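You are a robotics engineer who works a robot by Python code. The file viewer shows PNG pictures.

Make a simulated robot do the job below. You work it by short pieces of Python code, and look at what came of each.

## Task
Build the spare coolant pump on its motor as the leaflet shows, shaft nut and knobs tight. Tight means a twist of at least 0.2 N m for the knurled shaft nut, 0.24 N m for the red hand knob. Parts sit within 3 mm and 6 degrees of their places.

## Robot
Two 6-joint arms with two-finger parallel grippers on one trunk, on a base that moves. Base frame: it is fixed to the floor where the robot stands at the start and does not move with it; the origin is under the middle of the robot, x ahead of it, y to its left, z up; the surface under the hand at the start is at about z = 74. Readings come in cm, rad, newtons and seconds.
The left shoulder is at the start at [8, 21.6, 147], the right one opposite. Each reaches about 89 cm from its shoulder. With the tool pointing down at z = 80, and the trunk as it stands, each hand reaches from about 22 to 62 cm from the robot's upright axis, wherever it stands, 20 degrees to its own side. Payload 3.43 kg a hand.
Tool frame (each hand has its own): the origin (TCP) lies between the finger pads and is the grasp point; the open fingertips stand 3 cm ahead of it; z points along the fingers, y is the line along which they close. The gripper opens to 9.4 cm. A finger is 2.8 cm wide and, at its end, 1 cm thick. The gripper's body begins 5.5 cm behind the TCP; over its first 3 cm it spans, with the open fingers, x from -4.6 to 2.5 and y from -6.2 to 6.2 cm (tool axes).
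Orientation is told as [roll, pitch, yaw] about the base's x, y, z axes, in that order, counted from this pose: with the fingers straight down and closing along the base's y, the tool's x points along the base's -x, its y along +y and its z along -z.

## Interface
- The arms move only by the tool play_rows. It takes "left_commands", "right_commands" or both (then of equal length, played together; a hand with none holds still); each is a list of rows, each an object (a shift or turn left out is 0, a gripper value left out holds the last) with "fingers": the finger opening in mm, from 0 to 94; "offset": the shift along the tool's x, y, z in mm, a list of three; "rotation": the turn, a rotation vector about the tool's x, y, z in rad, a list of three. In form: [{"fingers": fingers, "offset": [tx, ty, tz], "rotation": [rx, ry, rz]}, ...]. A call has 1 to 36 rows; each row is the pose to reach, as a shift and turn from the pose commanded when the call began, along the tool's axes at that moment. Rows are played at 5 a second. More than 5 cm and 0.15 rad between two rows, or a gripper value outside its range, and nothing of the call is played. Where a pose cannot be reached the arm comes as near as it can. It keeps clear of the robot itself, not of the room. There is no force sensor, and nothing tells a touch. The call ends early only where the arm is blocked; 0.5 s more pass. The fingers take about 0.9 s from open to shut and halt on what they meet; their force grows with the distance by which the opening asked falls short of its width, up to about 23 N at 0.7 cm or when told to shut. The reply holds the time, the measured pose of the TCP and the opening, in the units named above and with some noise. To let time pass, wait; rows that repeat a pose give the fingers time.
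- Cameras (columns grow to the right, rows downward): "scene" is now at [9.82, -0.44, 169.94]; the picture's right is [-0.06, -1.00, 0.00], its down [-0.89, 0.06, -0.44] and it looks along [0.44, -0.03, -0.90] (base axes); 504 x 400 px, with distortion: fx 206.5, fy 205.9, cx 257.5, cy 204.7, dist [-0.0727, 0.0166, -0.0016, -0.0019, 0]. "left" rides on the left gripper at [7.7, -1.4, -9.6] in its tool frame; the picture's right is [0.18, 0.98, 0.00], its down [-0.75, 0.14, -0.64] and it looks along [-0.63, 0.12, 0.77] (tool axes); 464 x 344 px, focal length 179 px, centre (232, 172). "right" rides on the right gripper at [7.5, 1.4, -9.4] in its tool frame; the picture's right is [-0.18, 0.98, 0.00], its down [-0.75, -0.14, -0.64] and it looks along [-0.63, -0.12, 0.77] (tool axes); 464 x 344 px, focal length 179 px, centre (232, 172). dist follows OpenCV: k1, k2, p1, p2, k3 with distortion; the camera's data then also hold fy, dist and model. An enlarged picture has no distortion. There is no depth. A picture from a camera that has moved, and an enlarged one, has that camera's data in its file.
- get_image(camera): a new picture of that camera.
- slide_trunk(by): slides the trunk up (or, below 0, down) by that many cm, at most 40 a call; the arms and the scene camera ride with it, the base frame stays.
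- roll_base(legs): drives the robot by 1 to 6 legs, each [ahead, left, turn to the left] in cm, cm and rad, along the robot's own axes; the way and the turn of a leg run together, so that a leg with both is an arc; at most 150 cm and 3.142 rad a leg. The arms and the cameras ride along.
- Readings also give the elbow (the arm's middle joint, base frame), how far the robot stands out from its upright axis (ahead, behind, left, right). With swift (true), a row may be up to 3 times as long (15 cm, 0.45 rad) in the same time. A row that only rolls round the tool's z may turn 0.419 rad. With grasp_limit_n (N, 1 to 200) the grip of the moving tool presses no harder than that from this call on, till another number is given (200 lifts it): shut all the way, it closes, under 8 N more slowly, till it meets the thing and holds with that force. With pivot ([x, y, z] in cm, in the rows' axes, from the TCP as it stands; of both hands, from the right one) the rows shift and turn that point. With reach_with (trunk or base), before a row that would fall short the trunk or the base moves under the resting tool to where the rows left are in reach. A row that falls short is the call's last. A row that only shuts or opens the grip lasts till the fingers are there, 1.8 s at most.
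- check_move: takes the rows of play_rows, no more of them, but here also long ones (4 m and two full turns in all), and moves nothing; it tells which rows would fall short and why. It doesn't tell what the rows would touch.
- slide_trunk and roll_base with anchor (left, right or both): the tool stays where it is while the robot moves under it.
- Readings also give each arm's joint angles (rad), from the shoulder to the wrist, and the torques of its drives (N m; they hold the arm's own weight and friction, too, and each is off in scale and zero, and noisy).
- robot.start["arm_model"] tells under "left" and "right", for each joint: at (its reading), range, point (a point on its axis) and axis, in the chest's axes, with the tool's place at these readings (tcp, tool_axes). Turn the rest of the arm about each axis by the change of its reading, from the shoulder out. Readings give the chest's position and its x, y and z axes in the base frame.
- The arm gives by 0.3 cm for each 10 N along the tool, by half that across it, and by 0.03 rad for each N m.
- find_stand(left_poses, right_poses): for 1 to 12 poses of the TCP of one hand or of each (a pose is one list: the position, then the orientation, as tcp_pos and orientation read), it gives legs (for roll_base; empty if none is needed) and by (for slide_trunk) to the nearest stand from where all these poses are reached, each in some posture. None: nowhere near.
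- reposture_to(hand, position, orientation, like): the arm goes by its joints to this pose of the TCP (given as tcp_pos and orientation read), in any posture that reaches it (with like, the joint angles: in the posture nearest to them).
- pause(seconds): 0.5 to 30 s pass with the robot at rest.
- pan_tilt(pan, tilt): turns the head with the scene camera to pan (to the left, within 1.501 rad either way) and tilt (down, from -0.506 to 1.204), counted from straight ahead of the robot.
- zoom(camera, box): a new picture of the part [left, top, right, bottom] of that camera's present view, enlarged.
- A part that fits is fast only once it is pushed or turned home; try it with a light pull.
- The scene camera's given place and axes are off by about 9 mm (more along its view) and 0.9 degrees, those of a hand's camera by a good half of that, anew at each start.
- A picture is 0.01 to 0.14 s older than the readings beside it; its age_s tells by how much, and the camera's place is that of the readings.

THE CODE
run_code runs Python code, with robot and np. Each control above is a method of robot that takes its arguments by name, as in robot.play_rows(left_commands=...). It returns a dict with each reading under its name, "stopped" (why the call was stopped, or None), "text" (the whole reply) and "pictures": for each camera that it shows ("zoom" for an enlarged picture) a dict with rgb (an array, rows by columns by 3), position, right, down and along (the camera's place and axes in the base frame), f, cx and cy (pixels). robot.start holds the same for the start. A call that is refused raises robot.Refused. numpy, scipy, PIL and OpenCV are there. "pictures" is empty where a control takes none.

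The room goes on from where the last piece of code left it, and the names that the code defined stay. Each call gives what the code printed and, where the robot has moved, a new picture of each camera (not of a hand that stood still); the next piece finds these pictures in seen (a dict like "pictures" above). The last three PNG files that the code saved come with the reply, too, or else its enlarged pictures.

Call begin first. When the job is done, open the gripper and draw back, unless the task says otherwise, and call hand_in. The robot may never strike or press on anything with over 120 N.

Request:
begin()

```text
The code runs in /workdir/runs/start0.
time: 0.0
left_tcp_pos: [42.49, 17.92, 99.9]
left_orientation: [0.001, 0.0, -0.001]
left_gripper_width: 9.42
left_joint angles: [-0.103, 0.012, 0.0, 1.984, 0.0, -1.997, 0.105]
left_joint torques: [0.6, 8.67, -0.71, 6.11, -0.06, -0.01, 0.01]
left_elbow: [12.35, 21.09, 110.58]
right_tcp_pos: [52.89, -27.12, 100.02]
right_orientation: [0.001, 0.0, 0.0]
right_gripper_width: 9.4
right_joint angles: [0.124, 0.293, 0.0, 1.62, 0.0, -1.913, -0.124]
right_joint torques: [-0.25, 14.45, -0.79, 6.51, -0.03, 0.12, -0.14]
right_elbow: [21.79, -23.37, 113.46]
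trunk travel left (down, up): [-80.1, 3.9]
robot x, y, heading: [-0.06, -0.03, 0.004]
stands out: [57.5, 33.2, 30.4, 33.3]
chest position: [-0.01, -0.06, 146.84]
chest axes: [[1.0, 0.0, -0.0002], [0.0, 1.0, 0.0], [0.0002, 0.0, 1.0]]
head pan, tilt: [-0.065, 1.112]
at 0 s; pictures: scene, right, left
```

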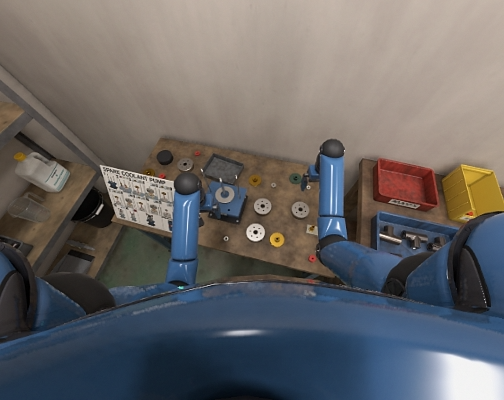

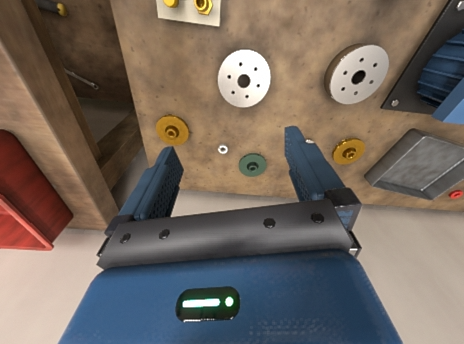

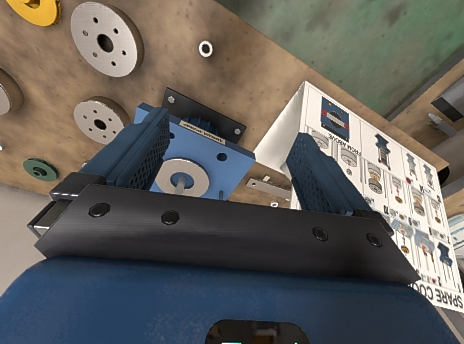

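```python
from PIL import Image
import cv2
print(robot.start.keys())
print(robot.start["arm_model"])
def save(p,name):
    Image.fromarray(p['rgb']).save(name)
r=robot.zoom(camera="scene",box=[95,155,185,240]); save(r['pictures']['zoom'],'a.png')
print({k:v for k,v in r['pictures']['zoom'].items() if k!='rgb'}, r['pictures']['zoom']['rgb'].shape)
r=robot.zoom(camera="scene",box=[140,130,260,250]); save(r['pictures']['zoom'],'b.png')
r=robot.zoom(camera="scene",box=[220,150,340,270]); save(r['pictures']['zoom'],'c.png')
```

```text
dict_keys(['stopped', 'text', 'time', 'left_tcp_pos', 'left_orientation', 'left_gripper_width', 'left_joint angles', 'left_joint torques', 'left_elbow', 'right_tcp_pos', 'right_orientation', 'right_gripper_width', 'right_joint angles', 'right_joint torques', 'right_elbow', 'trunk travel left (down, up)', 'robot x, y, heading', 'stands out', 'chest position', 'chest axes', 'head pan, tilt', 'pictures', 'arm_model'])
{'left': {'at': [-0.10367, 0.01169, 0.0, 1.98461, 0.0007, -1.99578, 0.10437], 'range': [[-1.8675, 1.8675], [-1.15192, 2.16421], [0.0, 0.0], [0.03491, 2.56563], [-2.86234, 2.86234], [-2.00713, 2.00713], [-3.00197, 3.00197]], 'point': [[7.97, 21.57, 10.21], [7.97, 21.57, 0.02], [8.1, 21.55, -10.85], [12.08, 21.14, -36.18], [22.81, 20.02, -35.35], [42.37, 17.99, -26.43], [42.37, 17.98, -33.43]], 'axis': [[-0.0002, 0.0, 1.0], [-0.1034, -0.9946, 0.0], [0.0, 0.0, 0.0], [-0.1034, -0.9946, 0.0], [-0.9058, 0.0942, -0.413], [-0.1038, -0.9946, 0.0007], [-0.0006, 0.0007, 1.0]], 'slides': [False, False, False, False, False, False, False], 'tcp': [42.38, 17.97, -46.93], 'tool_axes': [[-1.0, -0.0004, -0.0006], [-0.0004, 1.0, -0.0007], [0.0006, -0.0007, -1.0]]}, 'right': {'at': [0.12357, 0.29322, 0.0, 1.61967, 0.0, -1.91288, -0.12357], 'range': [[-1.8675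, 1.8675], [-1.15192, 2.16421], [0.0, 0.0], [0.03491, 2.56563], [-2.86234, 2.86234], [-2.00713, 2.00713], [-3.00197, 3.00197]], 'point': [[7.97, -21.56, 10.21], [7.97, -21.56, 0.02], [11.09, -21.95, -10.39], [21.89, -23.29, -33.6], [32.62, -24.62, -33.68], [52.81, -27.13, -26.43], [52.81, -27.13, -33.43]], 'axis': [[0.0002, 0.0, -1.0], [-0.1233, -0.9924, 0.0], [0.0, 0.0, 0.0], [-0.1233, -0.9924, 0.0], [0.9348, -0.1162, 0.3356], [-0.1233, -0.9924, 0.0001], [0.0002, -0.0001, -1.0]], 'slides': [False, False, False, False, False, False, False], 'tcp': [52.81, -27.13, -46.93], 'tool_axes': [[-1.0, 0.0001, -0.0002], [0.0001, 1.0, -0.0001], [0.0002, -0.0001, -1.0]]}}
{'position': array([  9.82,  -0.44, 169.94]), 'right': array([-0.0649, -0.9979,  0.    ]), 'down': array([-0.8949,  0.0582, -0.4425]), 'along': array([ 0.4416, -0.0287, -0.8968]), 'f': 919.0, 'cx': 790.3, 'cy': 230.1, 'age_s': 0.042} (396, 504, 3)
at 0 s; pictures: a.png, b.png, c.png
```

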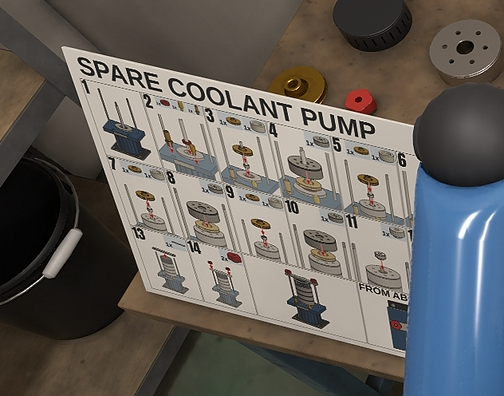

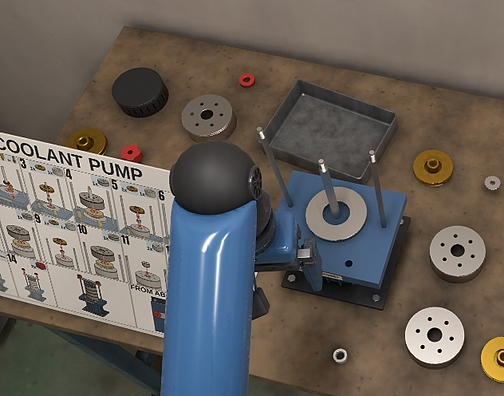

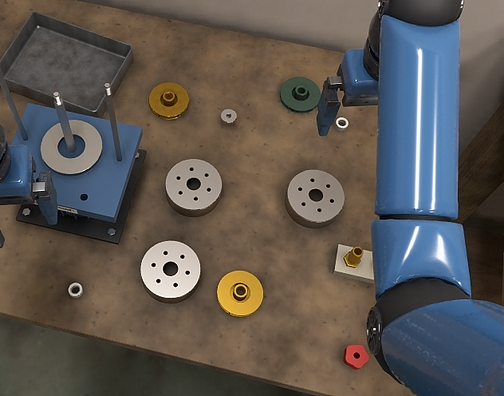

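```python
r=robot.zoom(camera="left",box=[290,70,464,320]); 
im=np.rot90(r['pictures']['zoom']['rgb'],2); Image.fromarray(im).resize((im.shape[1]*2,im.shape[0]*2),Image.LANCZOS).save('a.png')
print(im.shape)
r=robot.zoom(camera="scene",box=[100,160,150,200]); im=r['pictures']['zoom']['rgb'];Image.fromarray(im).resize((im.shape[1]*2,im.shape[0]*2),Image.LANCZOS).save('b.png')
print({k:v for k,v in r['pictures']['zoom'].items() if k!='rgb'})
```

```text
(344, 464, 3)
{'position': array([  9.82,  -0.44, 169.94]), 'right': array([-0.0649, -0.9979,  0.    ]), 'down': array([-0.8949,  0.0582, -0.4425]), 'along': array([ 0.4416, -0.0287, -0.8968]), 'f': 1921.7, 'cx': 1520.3, 'cy': 435.0, 'age_s': 0.042}
at 0 s; pictures: a.png, b.png
```

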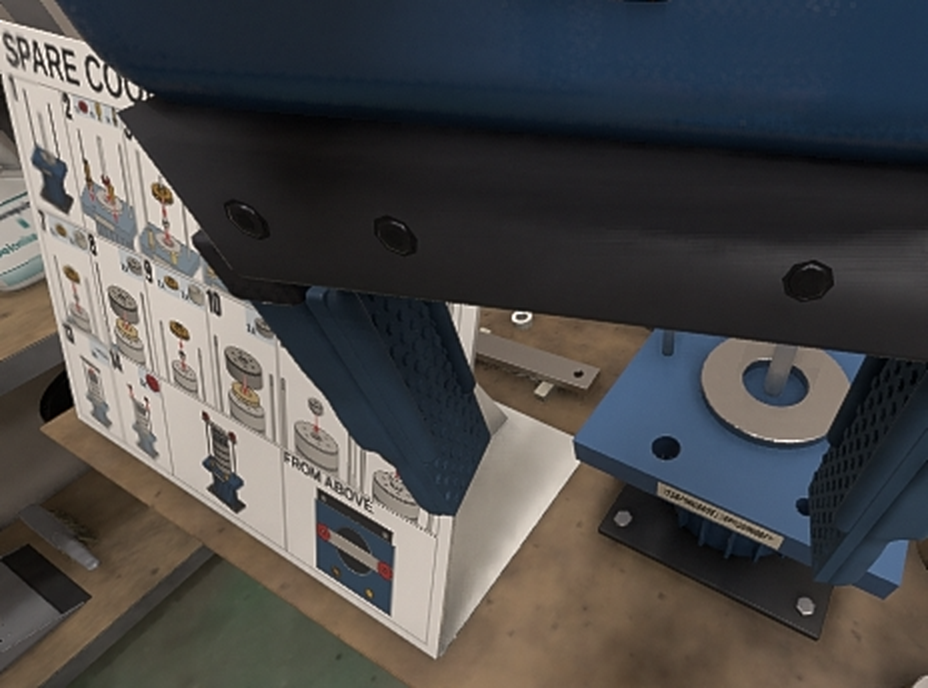

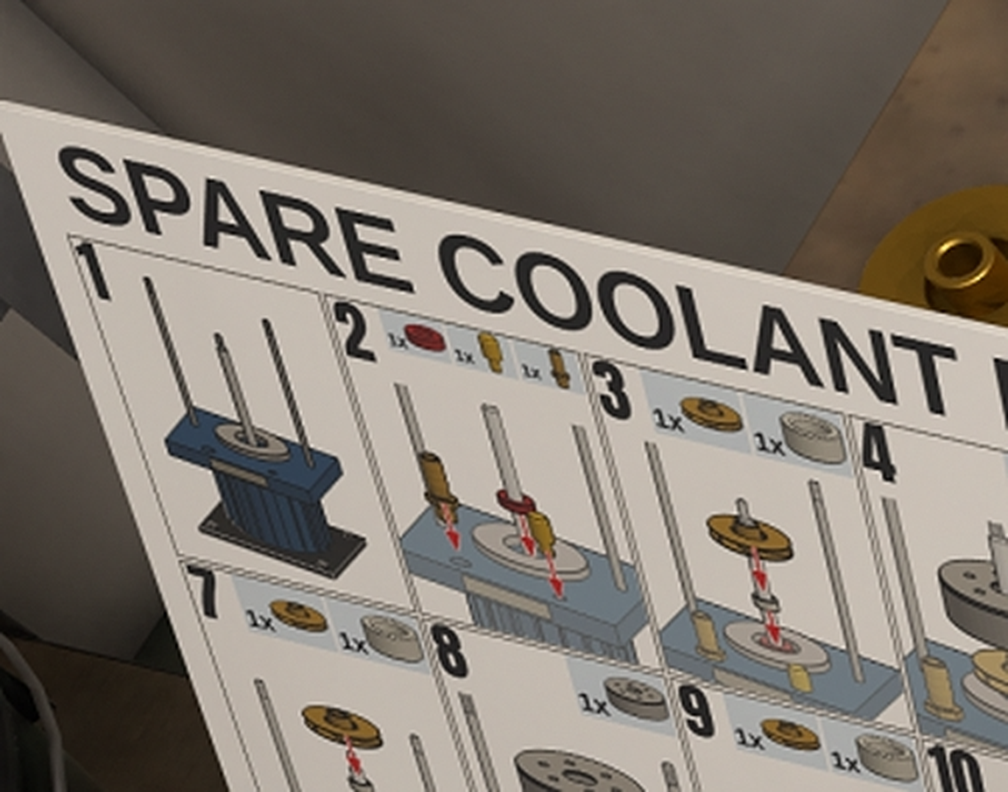

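```python
from scipy.spatial.transform import Rotation as Rot
import time
R0=np.diag([-1.,1,-1])
def o2R(o): return Rot.from_euler('xyz',o).as_matrix()@R0
def R2o(R): return Rot.from_matrix(R@R0).as_euler('xyz')
def ray(p,u,v):
    if 'dist' in p and p['dist'] is not None:
        K=np.array([[p['f'],0,p['cx']],[0,p.get('fy',p['f']),p['cy']],[0,0,1]])
        x,y=cv2.undistortPoints(np.array([[[u,v]]],float),K,np.array(p['dist'],float))[0,0]
    else:
        x=(u-p['cx'])/p['f'];y=(v-p['cy'])/p['f']
    d=x*np.array(p['right'])+y*np.array(p['down'])+np.array(p['along'])
    return np.array(p['position'],float),d/np.linalg.norm(d)
def onz(p,u,v,z):
    o,d=ray(p,u,v); return o+d*(z-o[2])/d[2]
def proj(p,X):
    d=np.array(X,float)-p['position']; z=d@p['along']
    return np.array([p['cx']+p['f']*(d@p['right'])/z,p['cy']+p['f']*(d@p['down'])/z])
def tri(rays):
    A=np.zeros((3,3));b=np.zeros(3)
    for o,d in rays:
        M=np.eye(3)-np.outer(d,d);A+=M;b+=M@o
    X=np.linalg.solve(A,b)
    return X,[round(float(np.linalg.norm(np.cross(X-o,d))),3) for o,d in rays]
S=robot.start['pictures']['scene']
print({k:v for k,v in S.items() if k!='rgb'})
zb=robot.zoom(camera="scene",box=[140,130,260,250])['pictures']['zoom']
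zc=robot.zoom(camera="scene",box=[220,150,340,270])['pictures']['zoom']
for n,(u,v) in dict(cap=(139,92),ch=(208,117),seal=(247,79),imp=(85,143),knob=(131,153),tab1=(124,26),sp=(340,355),mbase=(281,287),mbase2=(384,309)).items(): print(n,onz(zb,u,v,74.5).round(1))
for n,(u,v) in dict(imp=(168,99),nut=(228,116),green=(300,94),sp=(342,123),ch1=(193,185),ch2=(315,195),ch3=(170,269),imp2=(240,293),fit=(354,262),knob=(356,356),sp2=(75,290)).items(): print(n,onz(zc,u,v,74.5).round(1))
print(onz(S,114,219,74),onz(S,172,236,74))
print(robot.start['text'])
```

```text
{'position': array([  9.82,  -0.44, 169.94]), 'right': array([-0.0649, -0.9979,  0.    ]), 'down': array([-0.8949,  0.0582, -0.4425]), 'along': array([ 0.4416, -0.0287, -0.8968]), 'f': 206.5, 'cx': 257.5, 'cy': 204.7, 'fy': 205.9, 'dist': array([-0.0727,  0.0166, -0.0016, -0.0019,  0.    ]), 'model': 'radial', 'age_s': 0.042}
cap [91.5 49.3 74.5]
ch [85.  36.2 74.5]
seal [93.3 29.9 74.5]
imp [80.8 57.1 74.5]
knob [78.2 48.8 74.5]
tab1 [107.9  54.3  74.5]
sp [39.7 12.7 74.5]
mbase [51.3 21.9 74.5]
mbase2 [46.6  5.9 74.5]
imp [72.1 -3.  74.5]
nut [ 68.1 -12.8  74.5]
green [ 71.7 -25.5  74.5]
sp [ 65.5 -31.7  74.5]
ch1 [55.7 -6.  74.5]
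ch2 [ 52.7 -25.1  74.5]
ch3 [41.9 -1.5 74.5]
imp2 [ 37.6 -11.6  74.5]
fit [ 41.2 -29.2  74.5]
knob [ 27.4 -27.   74.5]
sp2 [39.6 12.7 74.5]
[53.52796594 70.81953321 74.        ] [42.69647947 39.16576779 74.        ]
time: 0.0
left_tcp_pos: [42.49, 17.92, 99.9]
left_orientation: [0.001, 0.0, -0.001]
left_gripper_width: 9.42
left_joint angles: [-0.103, 0.012, 0.0, 1.984, 0.0, -1.997, 0.105]
left_joint torques: [0.6, 8.67, -0.71, 6.11, -0.06, -0.01, 0.01]
left_elbow: [12.35, 21.09, 110.58]
right_tcp_pos: [52.89, -27.12, 100.02]
right_orientation: [0.001, 0.0, 0.0]
right_gripper_width: 9.4
right_joint angles: [0.124, 0.293, 0.0, 1.62, 0.0, -1.913, -0.124]
right_joint torques: [-0.25, 14.45, -0.79, 6.51, -0.03, 0.12, -0.14]
right_elbow: [21.79, -23.37, 113.46]
trunk travel left (down, up): [-80.1, 3.9]
robot x, y, heading: [-0.06, -0.03, 0.004]
stands out: [57.5, 33.2, 30.4, 33.3]
chest position: [-0.01, -0.06, 146.84]
chest axes: [[1.0, 0.0, -0.0002], [0.0, 1.0, 0.0], [0.0002, 0.0, 1.0]]
head pan, tilt: [-0.065, 1.112]
at 0 s; pictures: 007_zoom.png, 008_zoom.png
```

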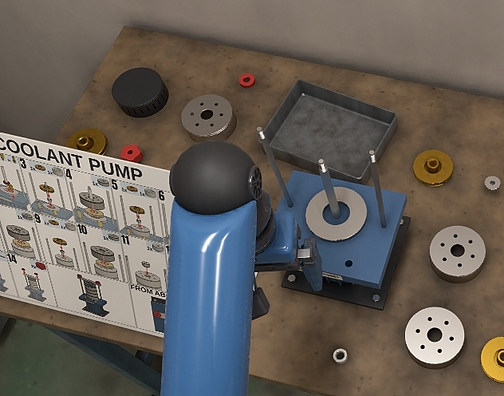

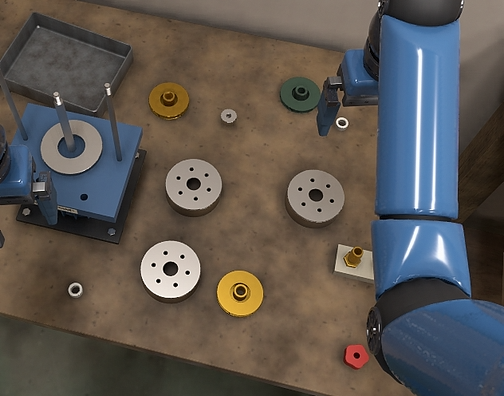

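```python
AM=robot.start['arm_model']
ST={'last':robot.start}
CMD={h:(np.array(robot.start[h+'_tcp_pos'],float),o2R(robot.start[h+'_orientation'])) for h in('left','right')}
CMD['left']=(np.array([42.45,17.92,99.9]),R0.copy()); CMD['right']=(np.array([52.85,-27.15,99.95]),R0.copy())
def upd(r):
    if 'left_tcp_pos' in r: ST['last']=r
    return r
def meas(h,r=None):
    r=r or ST['last']; return np.array(r[h+'_tcp_pos'],float),o2R(r[h+'_orientation'])
def fk(h,q,r=None):
    m=AM[h];T=np.eye(4);pts=[]
    for i in range(7):
        a=np.array(m['axis'][i]);p=np.array(m['point'][i]);pts.append(T[:3,:3]@p+T[:3,3])
        if np.linalg.norm(a)<.5: continue
        Rr=Rot.from_rotvec(a/np.linalg.norm(a)*(q[i]-m['at'][i])).as_matrix()
        M=np.eye(4);M[:3,:3]=Rr;M[:3,3]=p-Rr@p;T=T@M
    P=T[:3,:3]@np.array(m['tcp'])+T[:3,3];Rr=T[:3,:3]@np.array(m['tool_axes']).T
    r=r or ST['last'];C=np.array(r['chest axes']).T;c=np.array(r['chest position'])
    return C@P+c,C@Rr,[C@p+c for p in pts]
from scipy.optimize import least_squares
def ik(h,P,R,q0=None,r=None):
    r=r or ST['last']
    q0=np.array(r[h+'_joint angles'] if q0 is None else q0,float);idx=[0,1,3,4,5,6]
    rg=np.array(AM[h]['range'])[idx]
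    def f(x):
        q=np.zeros(7);q[idx]=x;p,Rr,_=fk(h,q,r)
        return np.r_[p-P,30*Rot.from_matrix(Rr@R.T).as_rotvec()]
    s=least_squares(f,np.clip(q0[idx],rg[:,0]+1e-4,rg[:,1]-1e-4),bounds=(rg[:,0],rg[:,1]))
    q=np.zeros(7);q[idx]=s.x
    return q.round(3),round(float(np.linalg.norm(s.fun)),2)
def mkrows(h,wps,step=4.0,rstep=0.13,start=None):
    P0,Ra=start or CMD[h];rows=[];p,R=P0,Ra
    for w in wps:
        P1=np.array(w[0],float);R1=w[1] if w[1] is not None else R
        rv=Rot.from_matrix(R.T@R1).as_rotvec()
        n=max(1,int(np.ceil(np.linalg.norm(P1-p)/step-1e-9)),int(np.ceil(np.linalg.norm(rv)/rstep-1e-9)))
        for k in range(1,n+1):
            pk=p+(P1-p)*k/n;Rk=R@Rot.from_rotvec(rv*k/n).as_matrix()
            row={'offset':[float(x) for x in Ra.T@(pk-P0)*10],'rotation':[float(x) for x in Rot.from_matrix(Ra.T@Rk).as_rotvec()]}
            if len(w)>2 and w[2] is not None: row['fingers']=float(w[2])
            rows.append((row,pk,Rk))
        p,R=P1,R1
    return rows
def rel(start,items):
    P0,Ra=start;out=[]
    for row,pk,Rk in items:
        d={'offset':[float(x) for x in Ra.T@(pk-P0)*10],'rotation':[float(x) for x in Rot.from_matrix(Ra.T@Rk).as_rotvec()]}
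        if 'fingers' in row:d['fingers']=row['fingers']
        out.append(d)
    return out
def show(h,r=None):
    r=r or ST['last']
    print(h,'t',r['time'],'pos',r[h+'_tcp_pos'],'ori',r[h+'_orientation'],'w',r[h+'_gripper_width'],'q',r[h+'_joint angles'],'tq',r[h+'_joint torques'],'stop',r['stopped'])
def path(h,wps,step=4.0,rstep=0.13,quiet=False,**kw):
    items=mkrows(h,wps,step,rstep)
    while items:
        ch,items=items[:36],items[36:]
        r=upd(robot.play_rows(**{h+'_commands':rel(CMD[h],ch)},**kw))
        CMD[h]=(ch[-1][1],ch[-1][2])
        p,R=meas(h)
        e=np.linalg.norm(p-CMD[h][0]);er=np.linalg.norm(Rot.from_matrix(R.T@CMD[h][1]).as_rotvec())
        if r['stopped'] or e>0.6 or er>0.05:
            print('!! off',round(e,2),round(er,3),r['stopped']);print(r['text'][:600])
            if r['stopped']:
                CMD[h]=(p,R);show(h);raise RuntimeError('stopped')
    if not quiet: show(h)
    return r
def goto(h,P,R=None,f=None,**kw): return path(h,[(P,R,f)],**kw)
def chk(h,wps):
    items=mkrows(h,wps,1000,3.0)
    r=robot.check_move(**{h+'_commands':rel(CMD[h],items)});print(r['text']);return r
def Ry(yaw,pitch=0,roll=0): return o2R([roll,pitch,yaw])
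for h in('left','right'):
    print(fk(h,robot.start[h+'_joint angles'])[0])
for P in [(35,0,100),(42,0,100),(30,18,100),(55,12,105),(55,12,110),(60,12,105),(35,10,95)]:
    print(P,ik('left',np.array(P),R0),ik('right',np.array(P),R0))
chk('left',[((40,-2,100),R0)])
```

```text
[42.34743849 17.94780154 99.89367366]
[ 52.77988808 -27.20823882  99.89978181]
(35, 0, 100) (array([-0.672,  0.012,  0.   ,  1.988, -0.   , -1.999,  0.672]), 0.0) (array([-0.674,  0.014,  0.   ,  1.986,  0.   , -1.999,  0.674]), 0.0)
(42, 0, 100) (array([-0.563,  0.163,  0.   ,  1.803, -0.   , -1.966,  0.563]), 0.0) (array([-0.566,  0.164,  0.   ,  1.801,  0.   , -1.965,  0.566]), 0.0)
(30, 18, 100) (array([-0.158, -0.332,  0.   ,  2.308, -0.   , -1.976,  0.158]), 0.0) (array([-1.063,  0.298,  0.   ,  1.616,  0.   , -1.914,  1.063]), 0.0)
(55, 12, 105) (array([-0.199,  0.406,  0.   ,  1.608, -0.   , -2.007,  0.199]), 0.32) (array([-0.621,  0.697,  0.   ,  1.117,  0.   , -1.814,  0.62 ]), 0.0)
(55, 12, 110) (array([-0.199,  0.43 ,  0.   ,  1.654, -0.   , -2.007,  0.199]), 3.81) (array([-0.621,  0.73 ,  0.   ,  1.216,  0.   , -1.946,  0.62 ]), 0.0)
(60, 12, 105) (array([-0.181,  0.543,  0.   ,  1.39 , -0.   , -1.932,  0.181]), 0.0) (array([-0.574,  0.865,  0.   ,  0.8  ,  0.   , -1.666,  0.574]), 0.0)
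(35, 10, 95) (array([-0.402, -0.162,  0.   ,  2.006, -0.   , -1.844,  0.402]), 0.0) (array([-0.863,  0.172,  0.   ,  1.631,  0.   , -1.803,  0.863]), 0.0)
every row is in reach
at 0 s; pictures: scene
```

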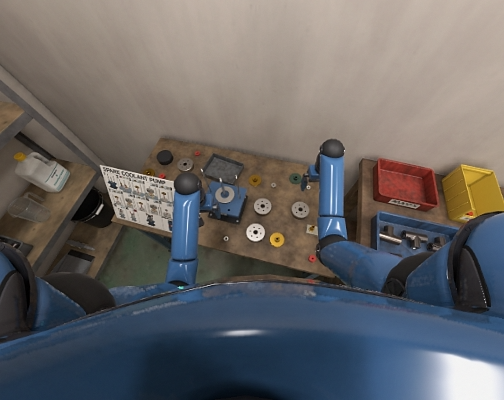

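```python
goto('left',(33,14,100),R0)
goto('left',(33,4,100),R0)
def Z(cam,box,name=None,sc=2,rot=0):
    p=robot.zoom(camera=cam,box=[float(b) for b in box])['pictures']['zoom']
    if name:
        im=np.rot90(p['rgb'],rot);Image.fromarray(im).resize((int(im.shape[1]*sc),int(im.shape[0]*sc)),Image.LANCZOS).save(name)
    return p
z=Z('scene',[95,155,195,245],'a.png')
```

```text
left t 1.3 pos [33.17, 13.94, 99.97] ori [0.001, 0.0, -0.001] w 9.42 q [-0.293, -0.218, 0.0, 2.215, 0.0, -1.997, 0.293] tq [1.08, 4.78, -0.66, 5.86, 0.03, -0.1, -0.04] stop None
left t 2.4 pos [32.92, 3.97, 100.11] ori [0.004, 0.0, 0.001] w 9.42 q [-0.613, -0.096, 0.0, 2.103, -0.002, -2.007, 0.613] tq [0.92, 6.19, -0.61, 6.34, 0.0, 0.07, -0.03] stop None
at 2 s; pictures: scene, left, a.png
```

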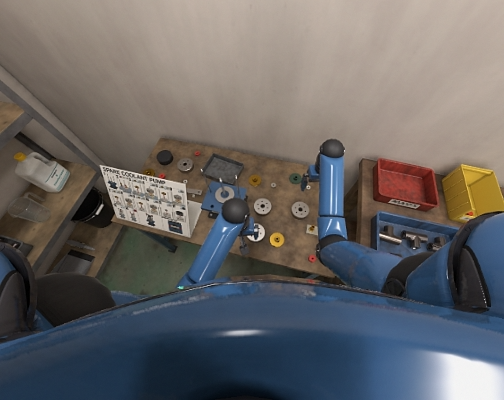

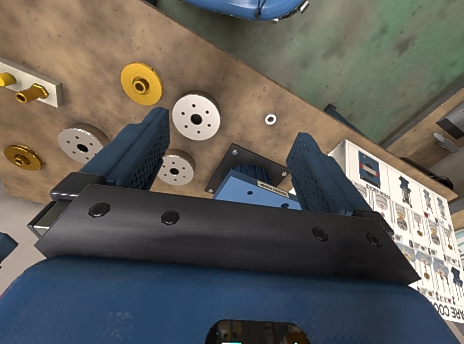

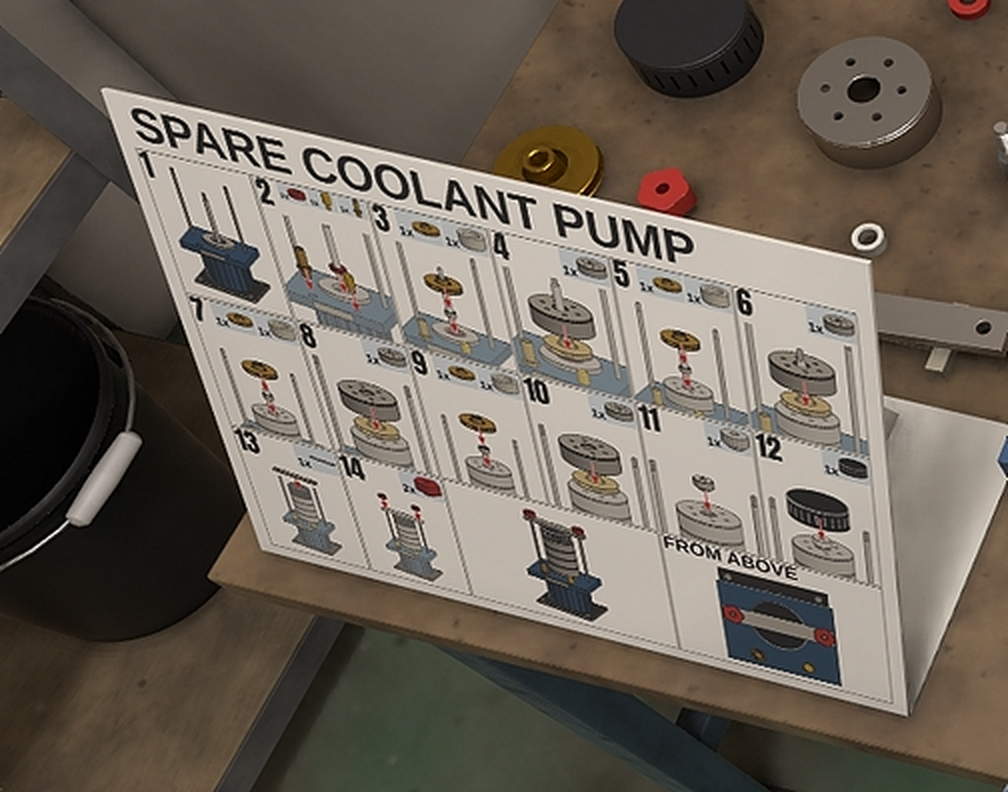

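```python
z=Z('scene',[115,168,160,203],'a.png')
z=Z('scene',[148,175,193,210],'b.png')
z=Z('scene',[110,190,160,229],'c.png')
```

```text
at 2 s; pictures: a.png, b.png, c.png
```

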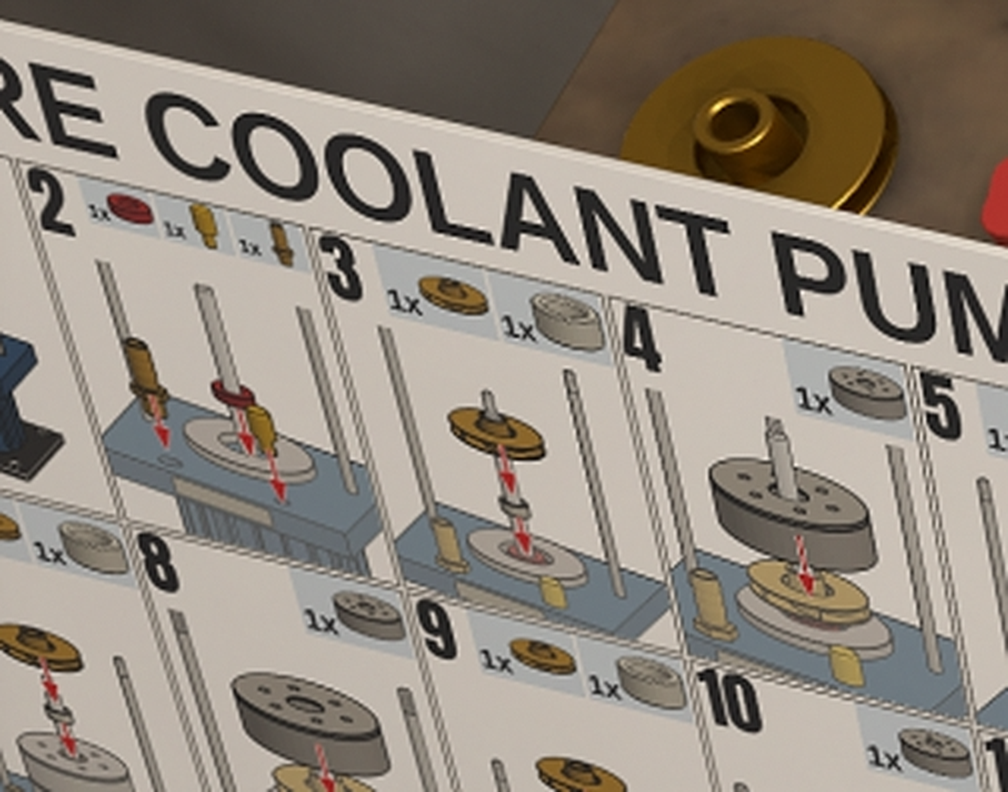

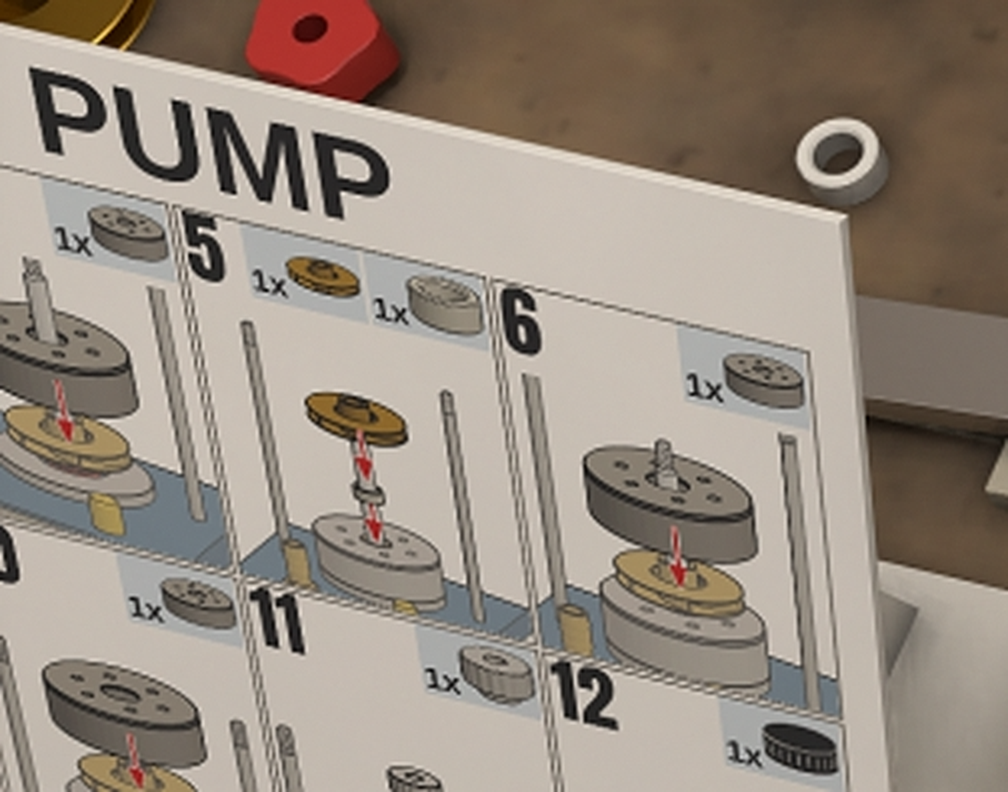

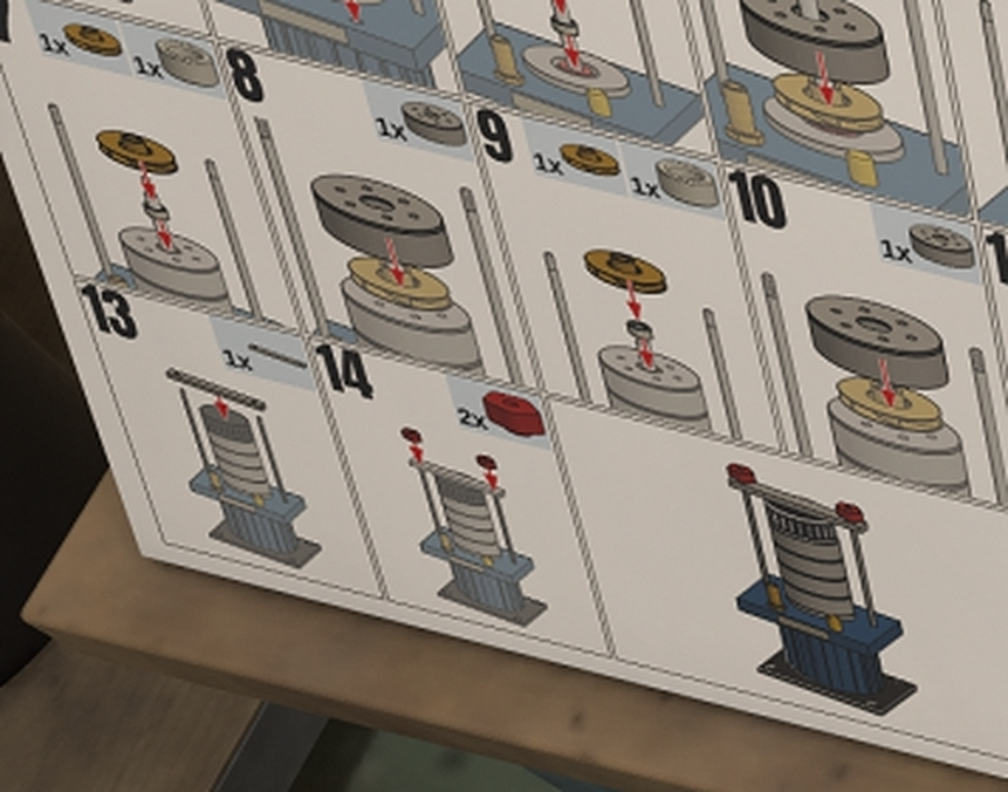

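```python
z=Z('scene',[148,200,198,240],'a.png')
z=Z('scene',[140,135,225,205],'b.png')
z=Z('scene',[180,150,255,225],'c.png')
```

```text
at 2 s; pictures: a.png, b.png, c.png
```

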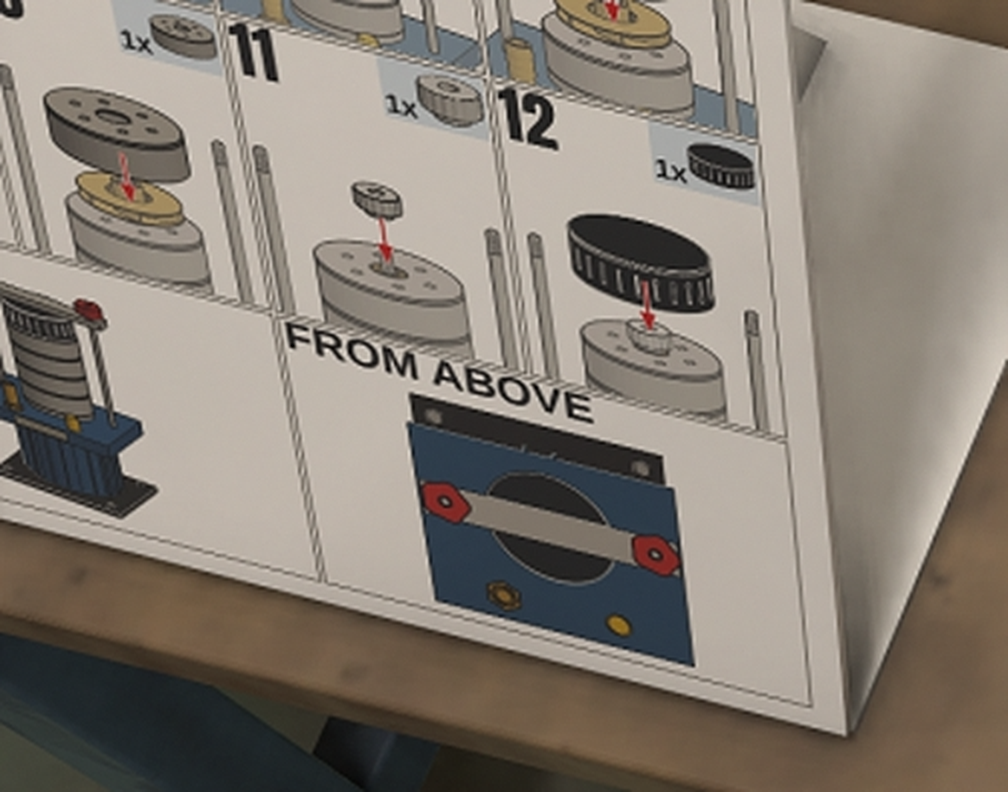

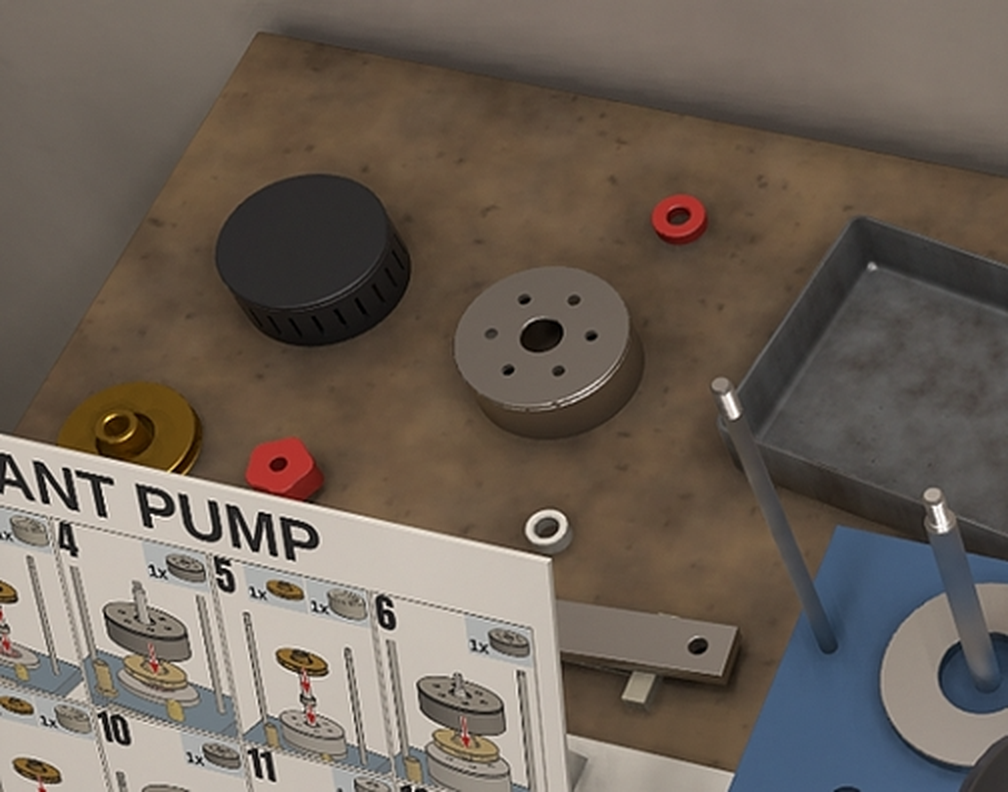

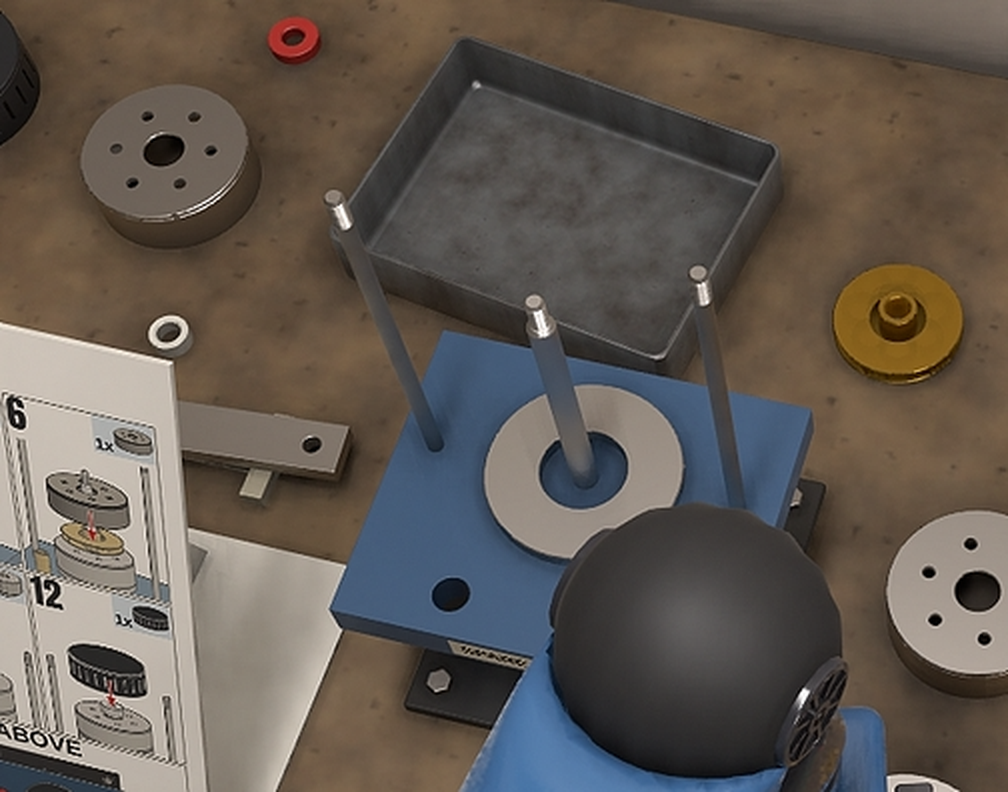

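```python
goto('left',(31,20,99),R0)
def sync():
    for h in('left','right'): CMD[h]=meas(h)
r=upd(robot.slide_trunk(by=3.5)); print(r['text']); 
for h in('left','right'): CMD[h]=(CMD[h][0]+np.array([0,0,3.5]),CMD[h][1])
goto('right',(38,-27,102),R0)
z=Z('scene',[270,160,350,275],'a.png')
z=Z('right',[0,0,464,220],'b.png',rot=2)
```

```text
left t 3.9 pos [30.9, 20.06, 98.99] ori [-0.001, -0.001, 0.0] w 9.42 q [-0.063, -0.325, 0.0, 2.269, 0.003, -1.944, 0.065] tq [0.18, 3.02, -0.69, 5.98, -0.15, -0.05, 0.05] stop None
time: 5.0
left_tcp_pos: [30.83, 20.15, 102.54]
left_orientation: [0.001, -0.001, 0.0]
left_gripper_width: 9.42
left_joint angles: [-0.066, -0.323, 0.0, 2.269, 0.0, -1.946, 0.066]
left_joint torques: [0.51, 2.97, -0.72, 6.43, -0.06, -0.1, 0.0]
left_elbow: [0.26, 22.12, 115.02]
right_tcp_pos: [53.01, -27.11, 103.26]
right_orientation: [0.001, 0.0, 0.0]
right_gripper_width: 9.4
right_joint angles: [0.124, 0.295, 0.0, 1.618, 0.0, -1.913, -0.124]
right_joint torques: [-0.22, 14.92, -0.91, 6.77, -0.04, 0.03, -0.13]
right_elbow: [21.87, -23.16, 116.66]
trunk travel left (down, up): [-83.6, 0.4]
robot x, y, heading: [-0.06, -0.03, 0.004]
stands out: [57.5, 33.2, 30.4, 33.3]
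chest position: [-0.03, -0.03, 150.34]
chest axes: [[1.0, 0.0, -0.0004], [0.0, 1.0, 0.0], [0.0004, 0.0, 1.0]]
head pan, tilt: [-0.065, 1.112]
right t 6.3 pos [38.08, -26.97, 101.82] ori [0.001, 0.0, 0.0] w 9.4 q [0.18, -0.112, 0.0, 2.065, 0.0, -1.951, -0.18] tq [-0.69, 7.31, -0.91, 6.2, -0.09, 0.03, -0.11] stop None
at 6 s; pictures: scene, right, left, a.png, b.png
```

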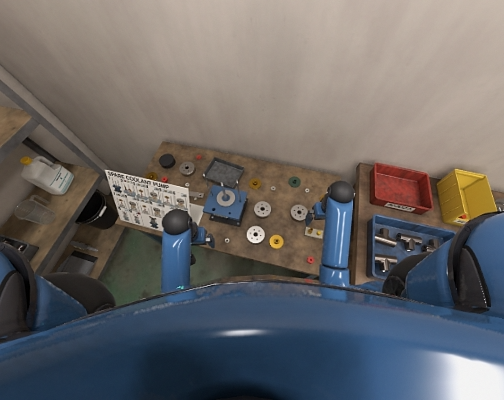

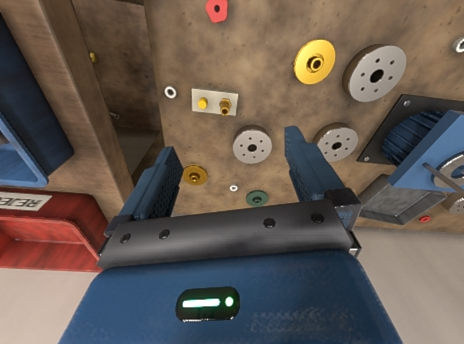

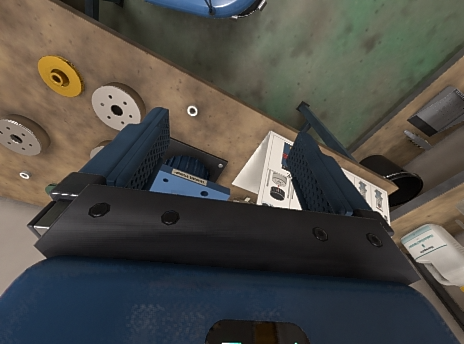

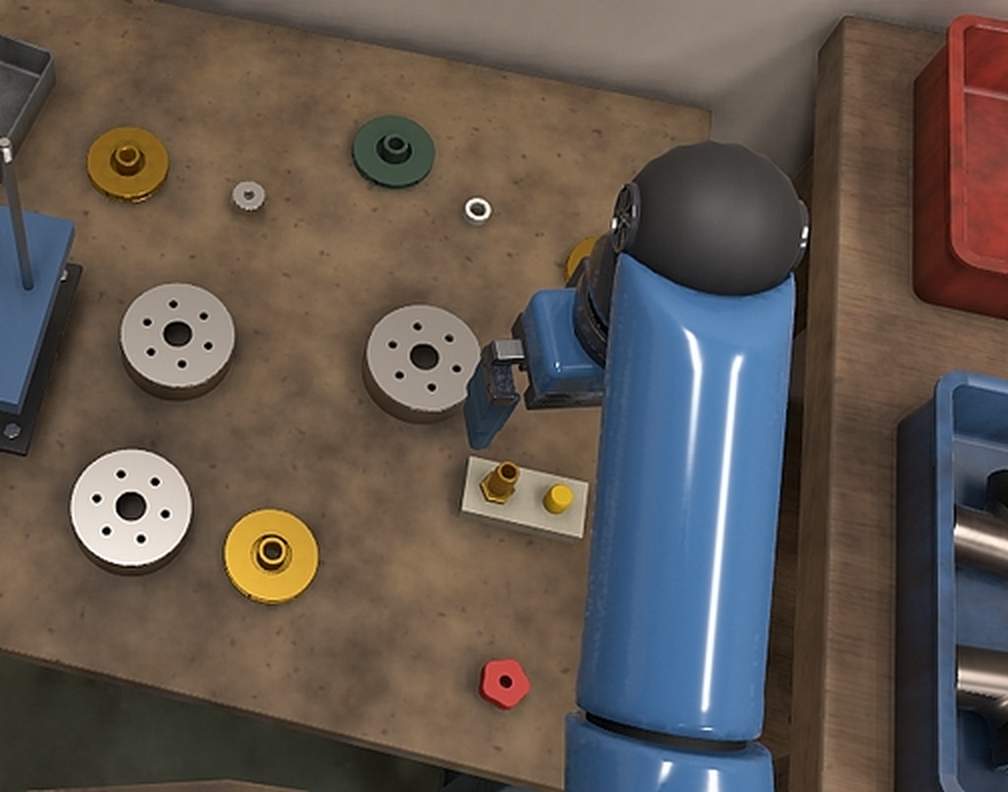

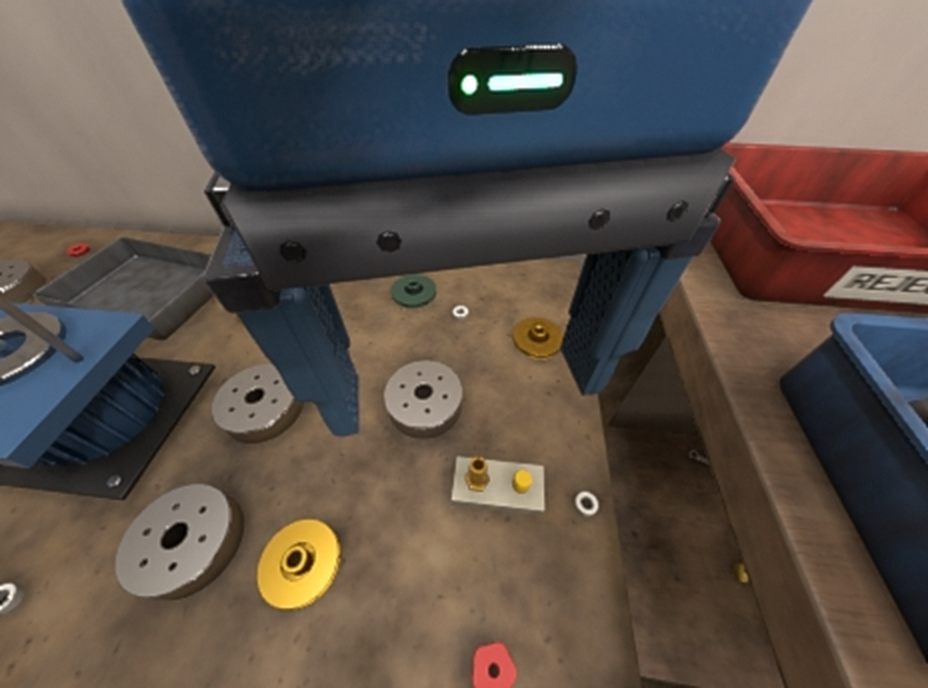

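```python
t0=time.time()
rs=[robot.zoom(camera='right',box=[200,100,300,180]) for i in range(8)]
print(time.time()-t0)
print(rs[0].keys()); print(rs[0]['text'])
for r in rs:
    p=r['pictures']['zoom'];print(p['position'],p['right'],p['along'],p['f'],p['cx'],p['cy'],r.get('right_tcp_pos'))
rs2=[robot.pause(seconds=0.5) for i in range(8)]
for r in rs2: print(r['right_tcp_pos'],r['right_orientation'],r['right_joint angles'],r['right_joint torques'],r['right_gripper_width'],r['chest position'],r['robot x, y, heading'])
print(CMD['right'][0])
r=robot.get_image(camera='right');print(r['text'],{k:v for k,v in r['pictures']['right'].items() if k!='rgb'})
```

```text
2.343630075454712
dict_keys(['stopped', 'text', '4.30 times; it has an f, cx and cy of its own', 'pictures'])
4.30 times; it has an f, cx and cy of its own
[ 30.48 -25.6  111.36] [ 1.844e-01  9.829e-01 -7.000e-04] [ 0.6315 -0.119  -0.7661] 769.9 154.6 309.6 None
[ 30.48 -25.6  111.36] [ 1.844e-01  9.829e-01 -7.000e-04] [ 0.6315 -0.119  -0.7661] 769.9 154.6 309.6 None
[ 30.48 -25.6  111.36] [ 1.844e-01  9.829e-01 -7.000e-04] [ 0.6315 -0.119  -0.7661] 769.9 154.6 309.6 None
[ 30.48 -25.6  111.36] [ 1.844e-01  9.829e-01 -7.000e-04] [ 0.6315 -0.119  -0.7661] 769.9 154.6 309.6 None
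[ 30.48 -25.6  111.36] [ 1.844e-01  9.829e-01 -7.000e-04] [ 0.6315 -0.119  -0.7661] 769.9 154.6 309.6 None
[ 30.48 -25.6  111.36] [ 1.844e-01  9.829e-01 -7.000e-04] [ 0.6315 -0.119  -0.7661] 769.9 154.6 309.6 None
[ 30.48 -25.6  111.36] [ 1.844e-01  9.829e-01 -7.000e-04] [ 0.6315 -0.119  -0.7661] 769.9 154.6 309.6 None
[ 30.48 -25.6  111.36] [ 1.844e-01  9.829e-01 -7.000e-04] [ 0.6315 -0.119  -0.7661] 769.9 154.6 309.6 None
[38.06, -26.97, 101.84] [0.001, 0.0, 0.0] [0.178, -0.112, 0.0, 2.063, 0.0, -1.953, -0.178] [-0.2, 7.35, -0.88, 6.34, -0.03, 0.14, -0.13] 9.4 [-0.21, 0.07, 150.43] [-0.06, -0.03, 0.004]
[38.11, -26.98, 101.83] [0.001, 0.0, 0.0] [0.18, -0.112, 0.0, 2.063, 0.0, -1.953, -0.178] [-0.21, 7.03, -0.84, 6.49, -0.03, 0.1, -0.13] 9.4 [0.16, 0.07, 150.39] [-0.06, -0.03, 0.004]
[38.13, -26.98, 101.82] [0.001, 0.0, 0.0] [0.18, -0.112, 0.0, 2.063, 0.0, -1.953, -0.178] [-0.27, 6.86, -0.8, 6.44, -0.03, 0.1, -0.15] 9.4 [0.18, 0.07, 150.39] [-0.06, -0.03, 0.004]
[38.12, -26.98, 101.83] [0.001, 0.0, 0.0] [0.18, -0.112, 0.0, 2.063, 0.0, -1.953, -0.178] [-0.25, 6.97, -0.84, 6.38, -0.02, 0.1, -0.14] 9.4 [0.17, 0.07, 150.39] [-0.06, -0.03, 0.004]
[38.11, -26.98, 101.83] [0.001, 0.0, 0.0] [0.18, -0.112, 0.0, 2.063, 0.0, -1.953, -0.178] [-0.18, 7.03, -0.88, 6.33, -0.03, 0.12, -0.13] 9.4 [0.16, 0.07, 150.39] [-0.06, -0.03, 0.004]
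[38.11, -26.98, 101.83] [0.001, 0.0, 0.0] [0.18, -0.112, 0.0, 2.063, 0.0, -1.953, -0.178] [-0.19, 6.91, -0.86, 6.37, -0.04, 0.12, -0.14] 9.4 [0.17, 0.07, 150.39] [-0.06, -0.03, 0.004]
[38.11, -26.98, 101.83] [0.001, 0.0, 0.0] [0.18, -0.112, 0.0, 2.063, 0.0, -1.953, -0.178] [-0.25, 6.87, -0.84, 6.41, -0.03, 0.11, -0.15] 9.4 [0.17, 0.07, 150.39] [-0.06, -0.03, 0.004]
[38.11, -26.98, 101.83] [0.001, 0.0, 0.0] [0.18, -0.112, 0.0, 2.063, 0.0, -1.953, -0.178] [-0.27, 6.98, -0.88, 6.44, -0.05, 0.12, -0.15] 9.4 [0.17, 0.07, 150.39] [-0.06, -0.03, 0.004]
[ 38. -27. 102.]
taken {'position': array([ 30.52, -25.6 , 111.37]), 'right': array([ 0.1844,  0.9829, -0.001 ]), 'down': array([ 0.7538, -0.1407,  0.6418]), 'along': array([ 0.6306, -0.1191, -0.7668]), 'f': 179.1, 'cx': 232.0, 'cy': 172.0, 'age_s': 0.036}
at 10 s; pictures: scene, 032_zoom.png, 033_zoom.png, 034_zoom.png
```

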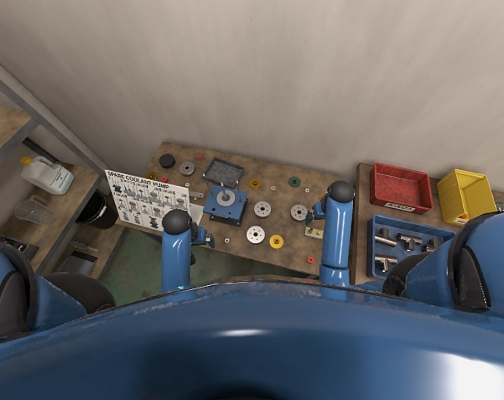

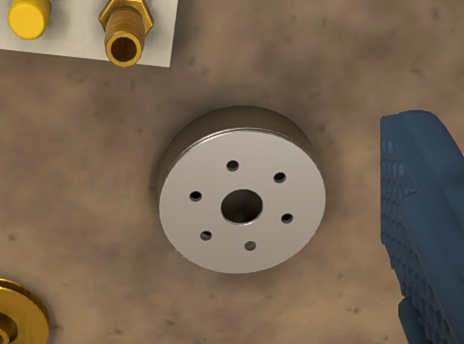

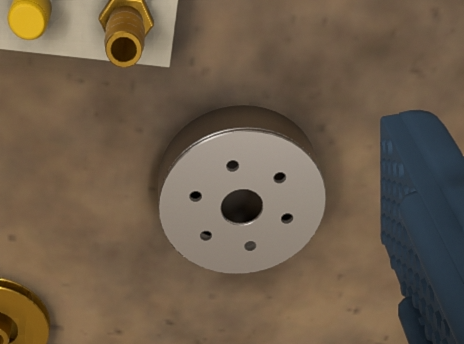

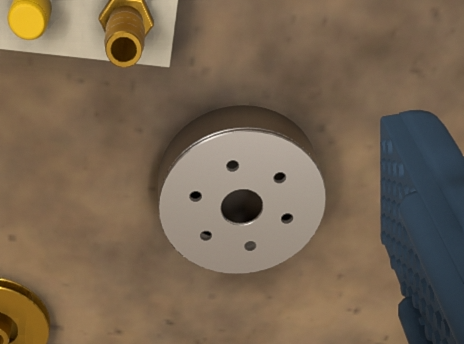

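```python
def camR(p): 
    M=np.array([p['right'],p['down'],p['along']],float).T
    U,_,Vt=np.linalg.svd(M);return U@Vt
# nominal mounts from start data
MOUNT={}
for h in('left','right'):
    acc=[]
    for r in (robot.start,):
        p=r['pictures'][h];P,R=meas(h,r)
        print(h,R.T@(p['position']-P));print((R.T@camR(p)).T.round(4))
zs=Z('scene',[190,150,260,230],'a.png'); 
zr=Z('right',[354,90,464,220],'b.png')
zl=Z('left',[130,130,290,230],'c.png')
```

```text
left [ 7.85850607 -1.48820851 -9.65149303]
[[ 0.185   0.9827  0.0027]
 [-0.7529  0.1435 -0.6422]
 [-0.6315  0.1168  0.7665]]
right [ 7.57        1.45927927 -9.27854536]
[[-1.834e-01  9.830e-01 -2.000e-04]
 [-7.545e-01 -1.409e-01 -6.410e-01]
 [-6.302e-01 -1.174e-01  7.675e-01]]
at 10 s; pictures: a.png, b.png, c.png
```

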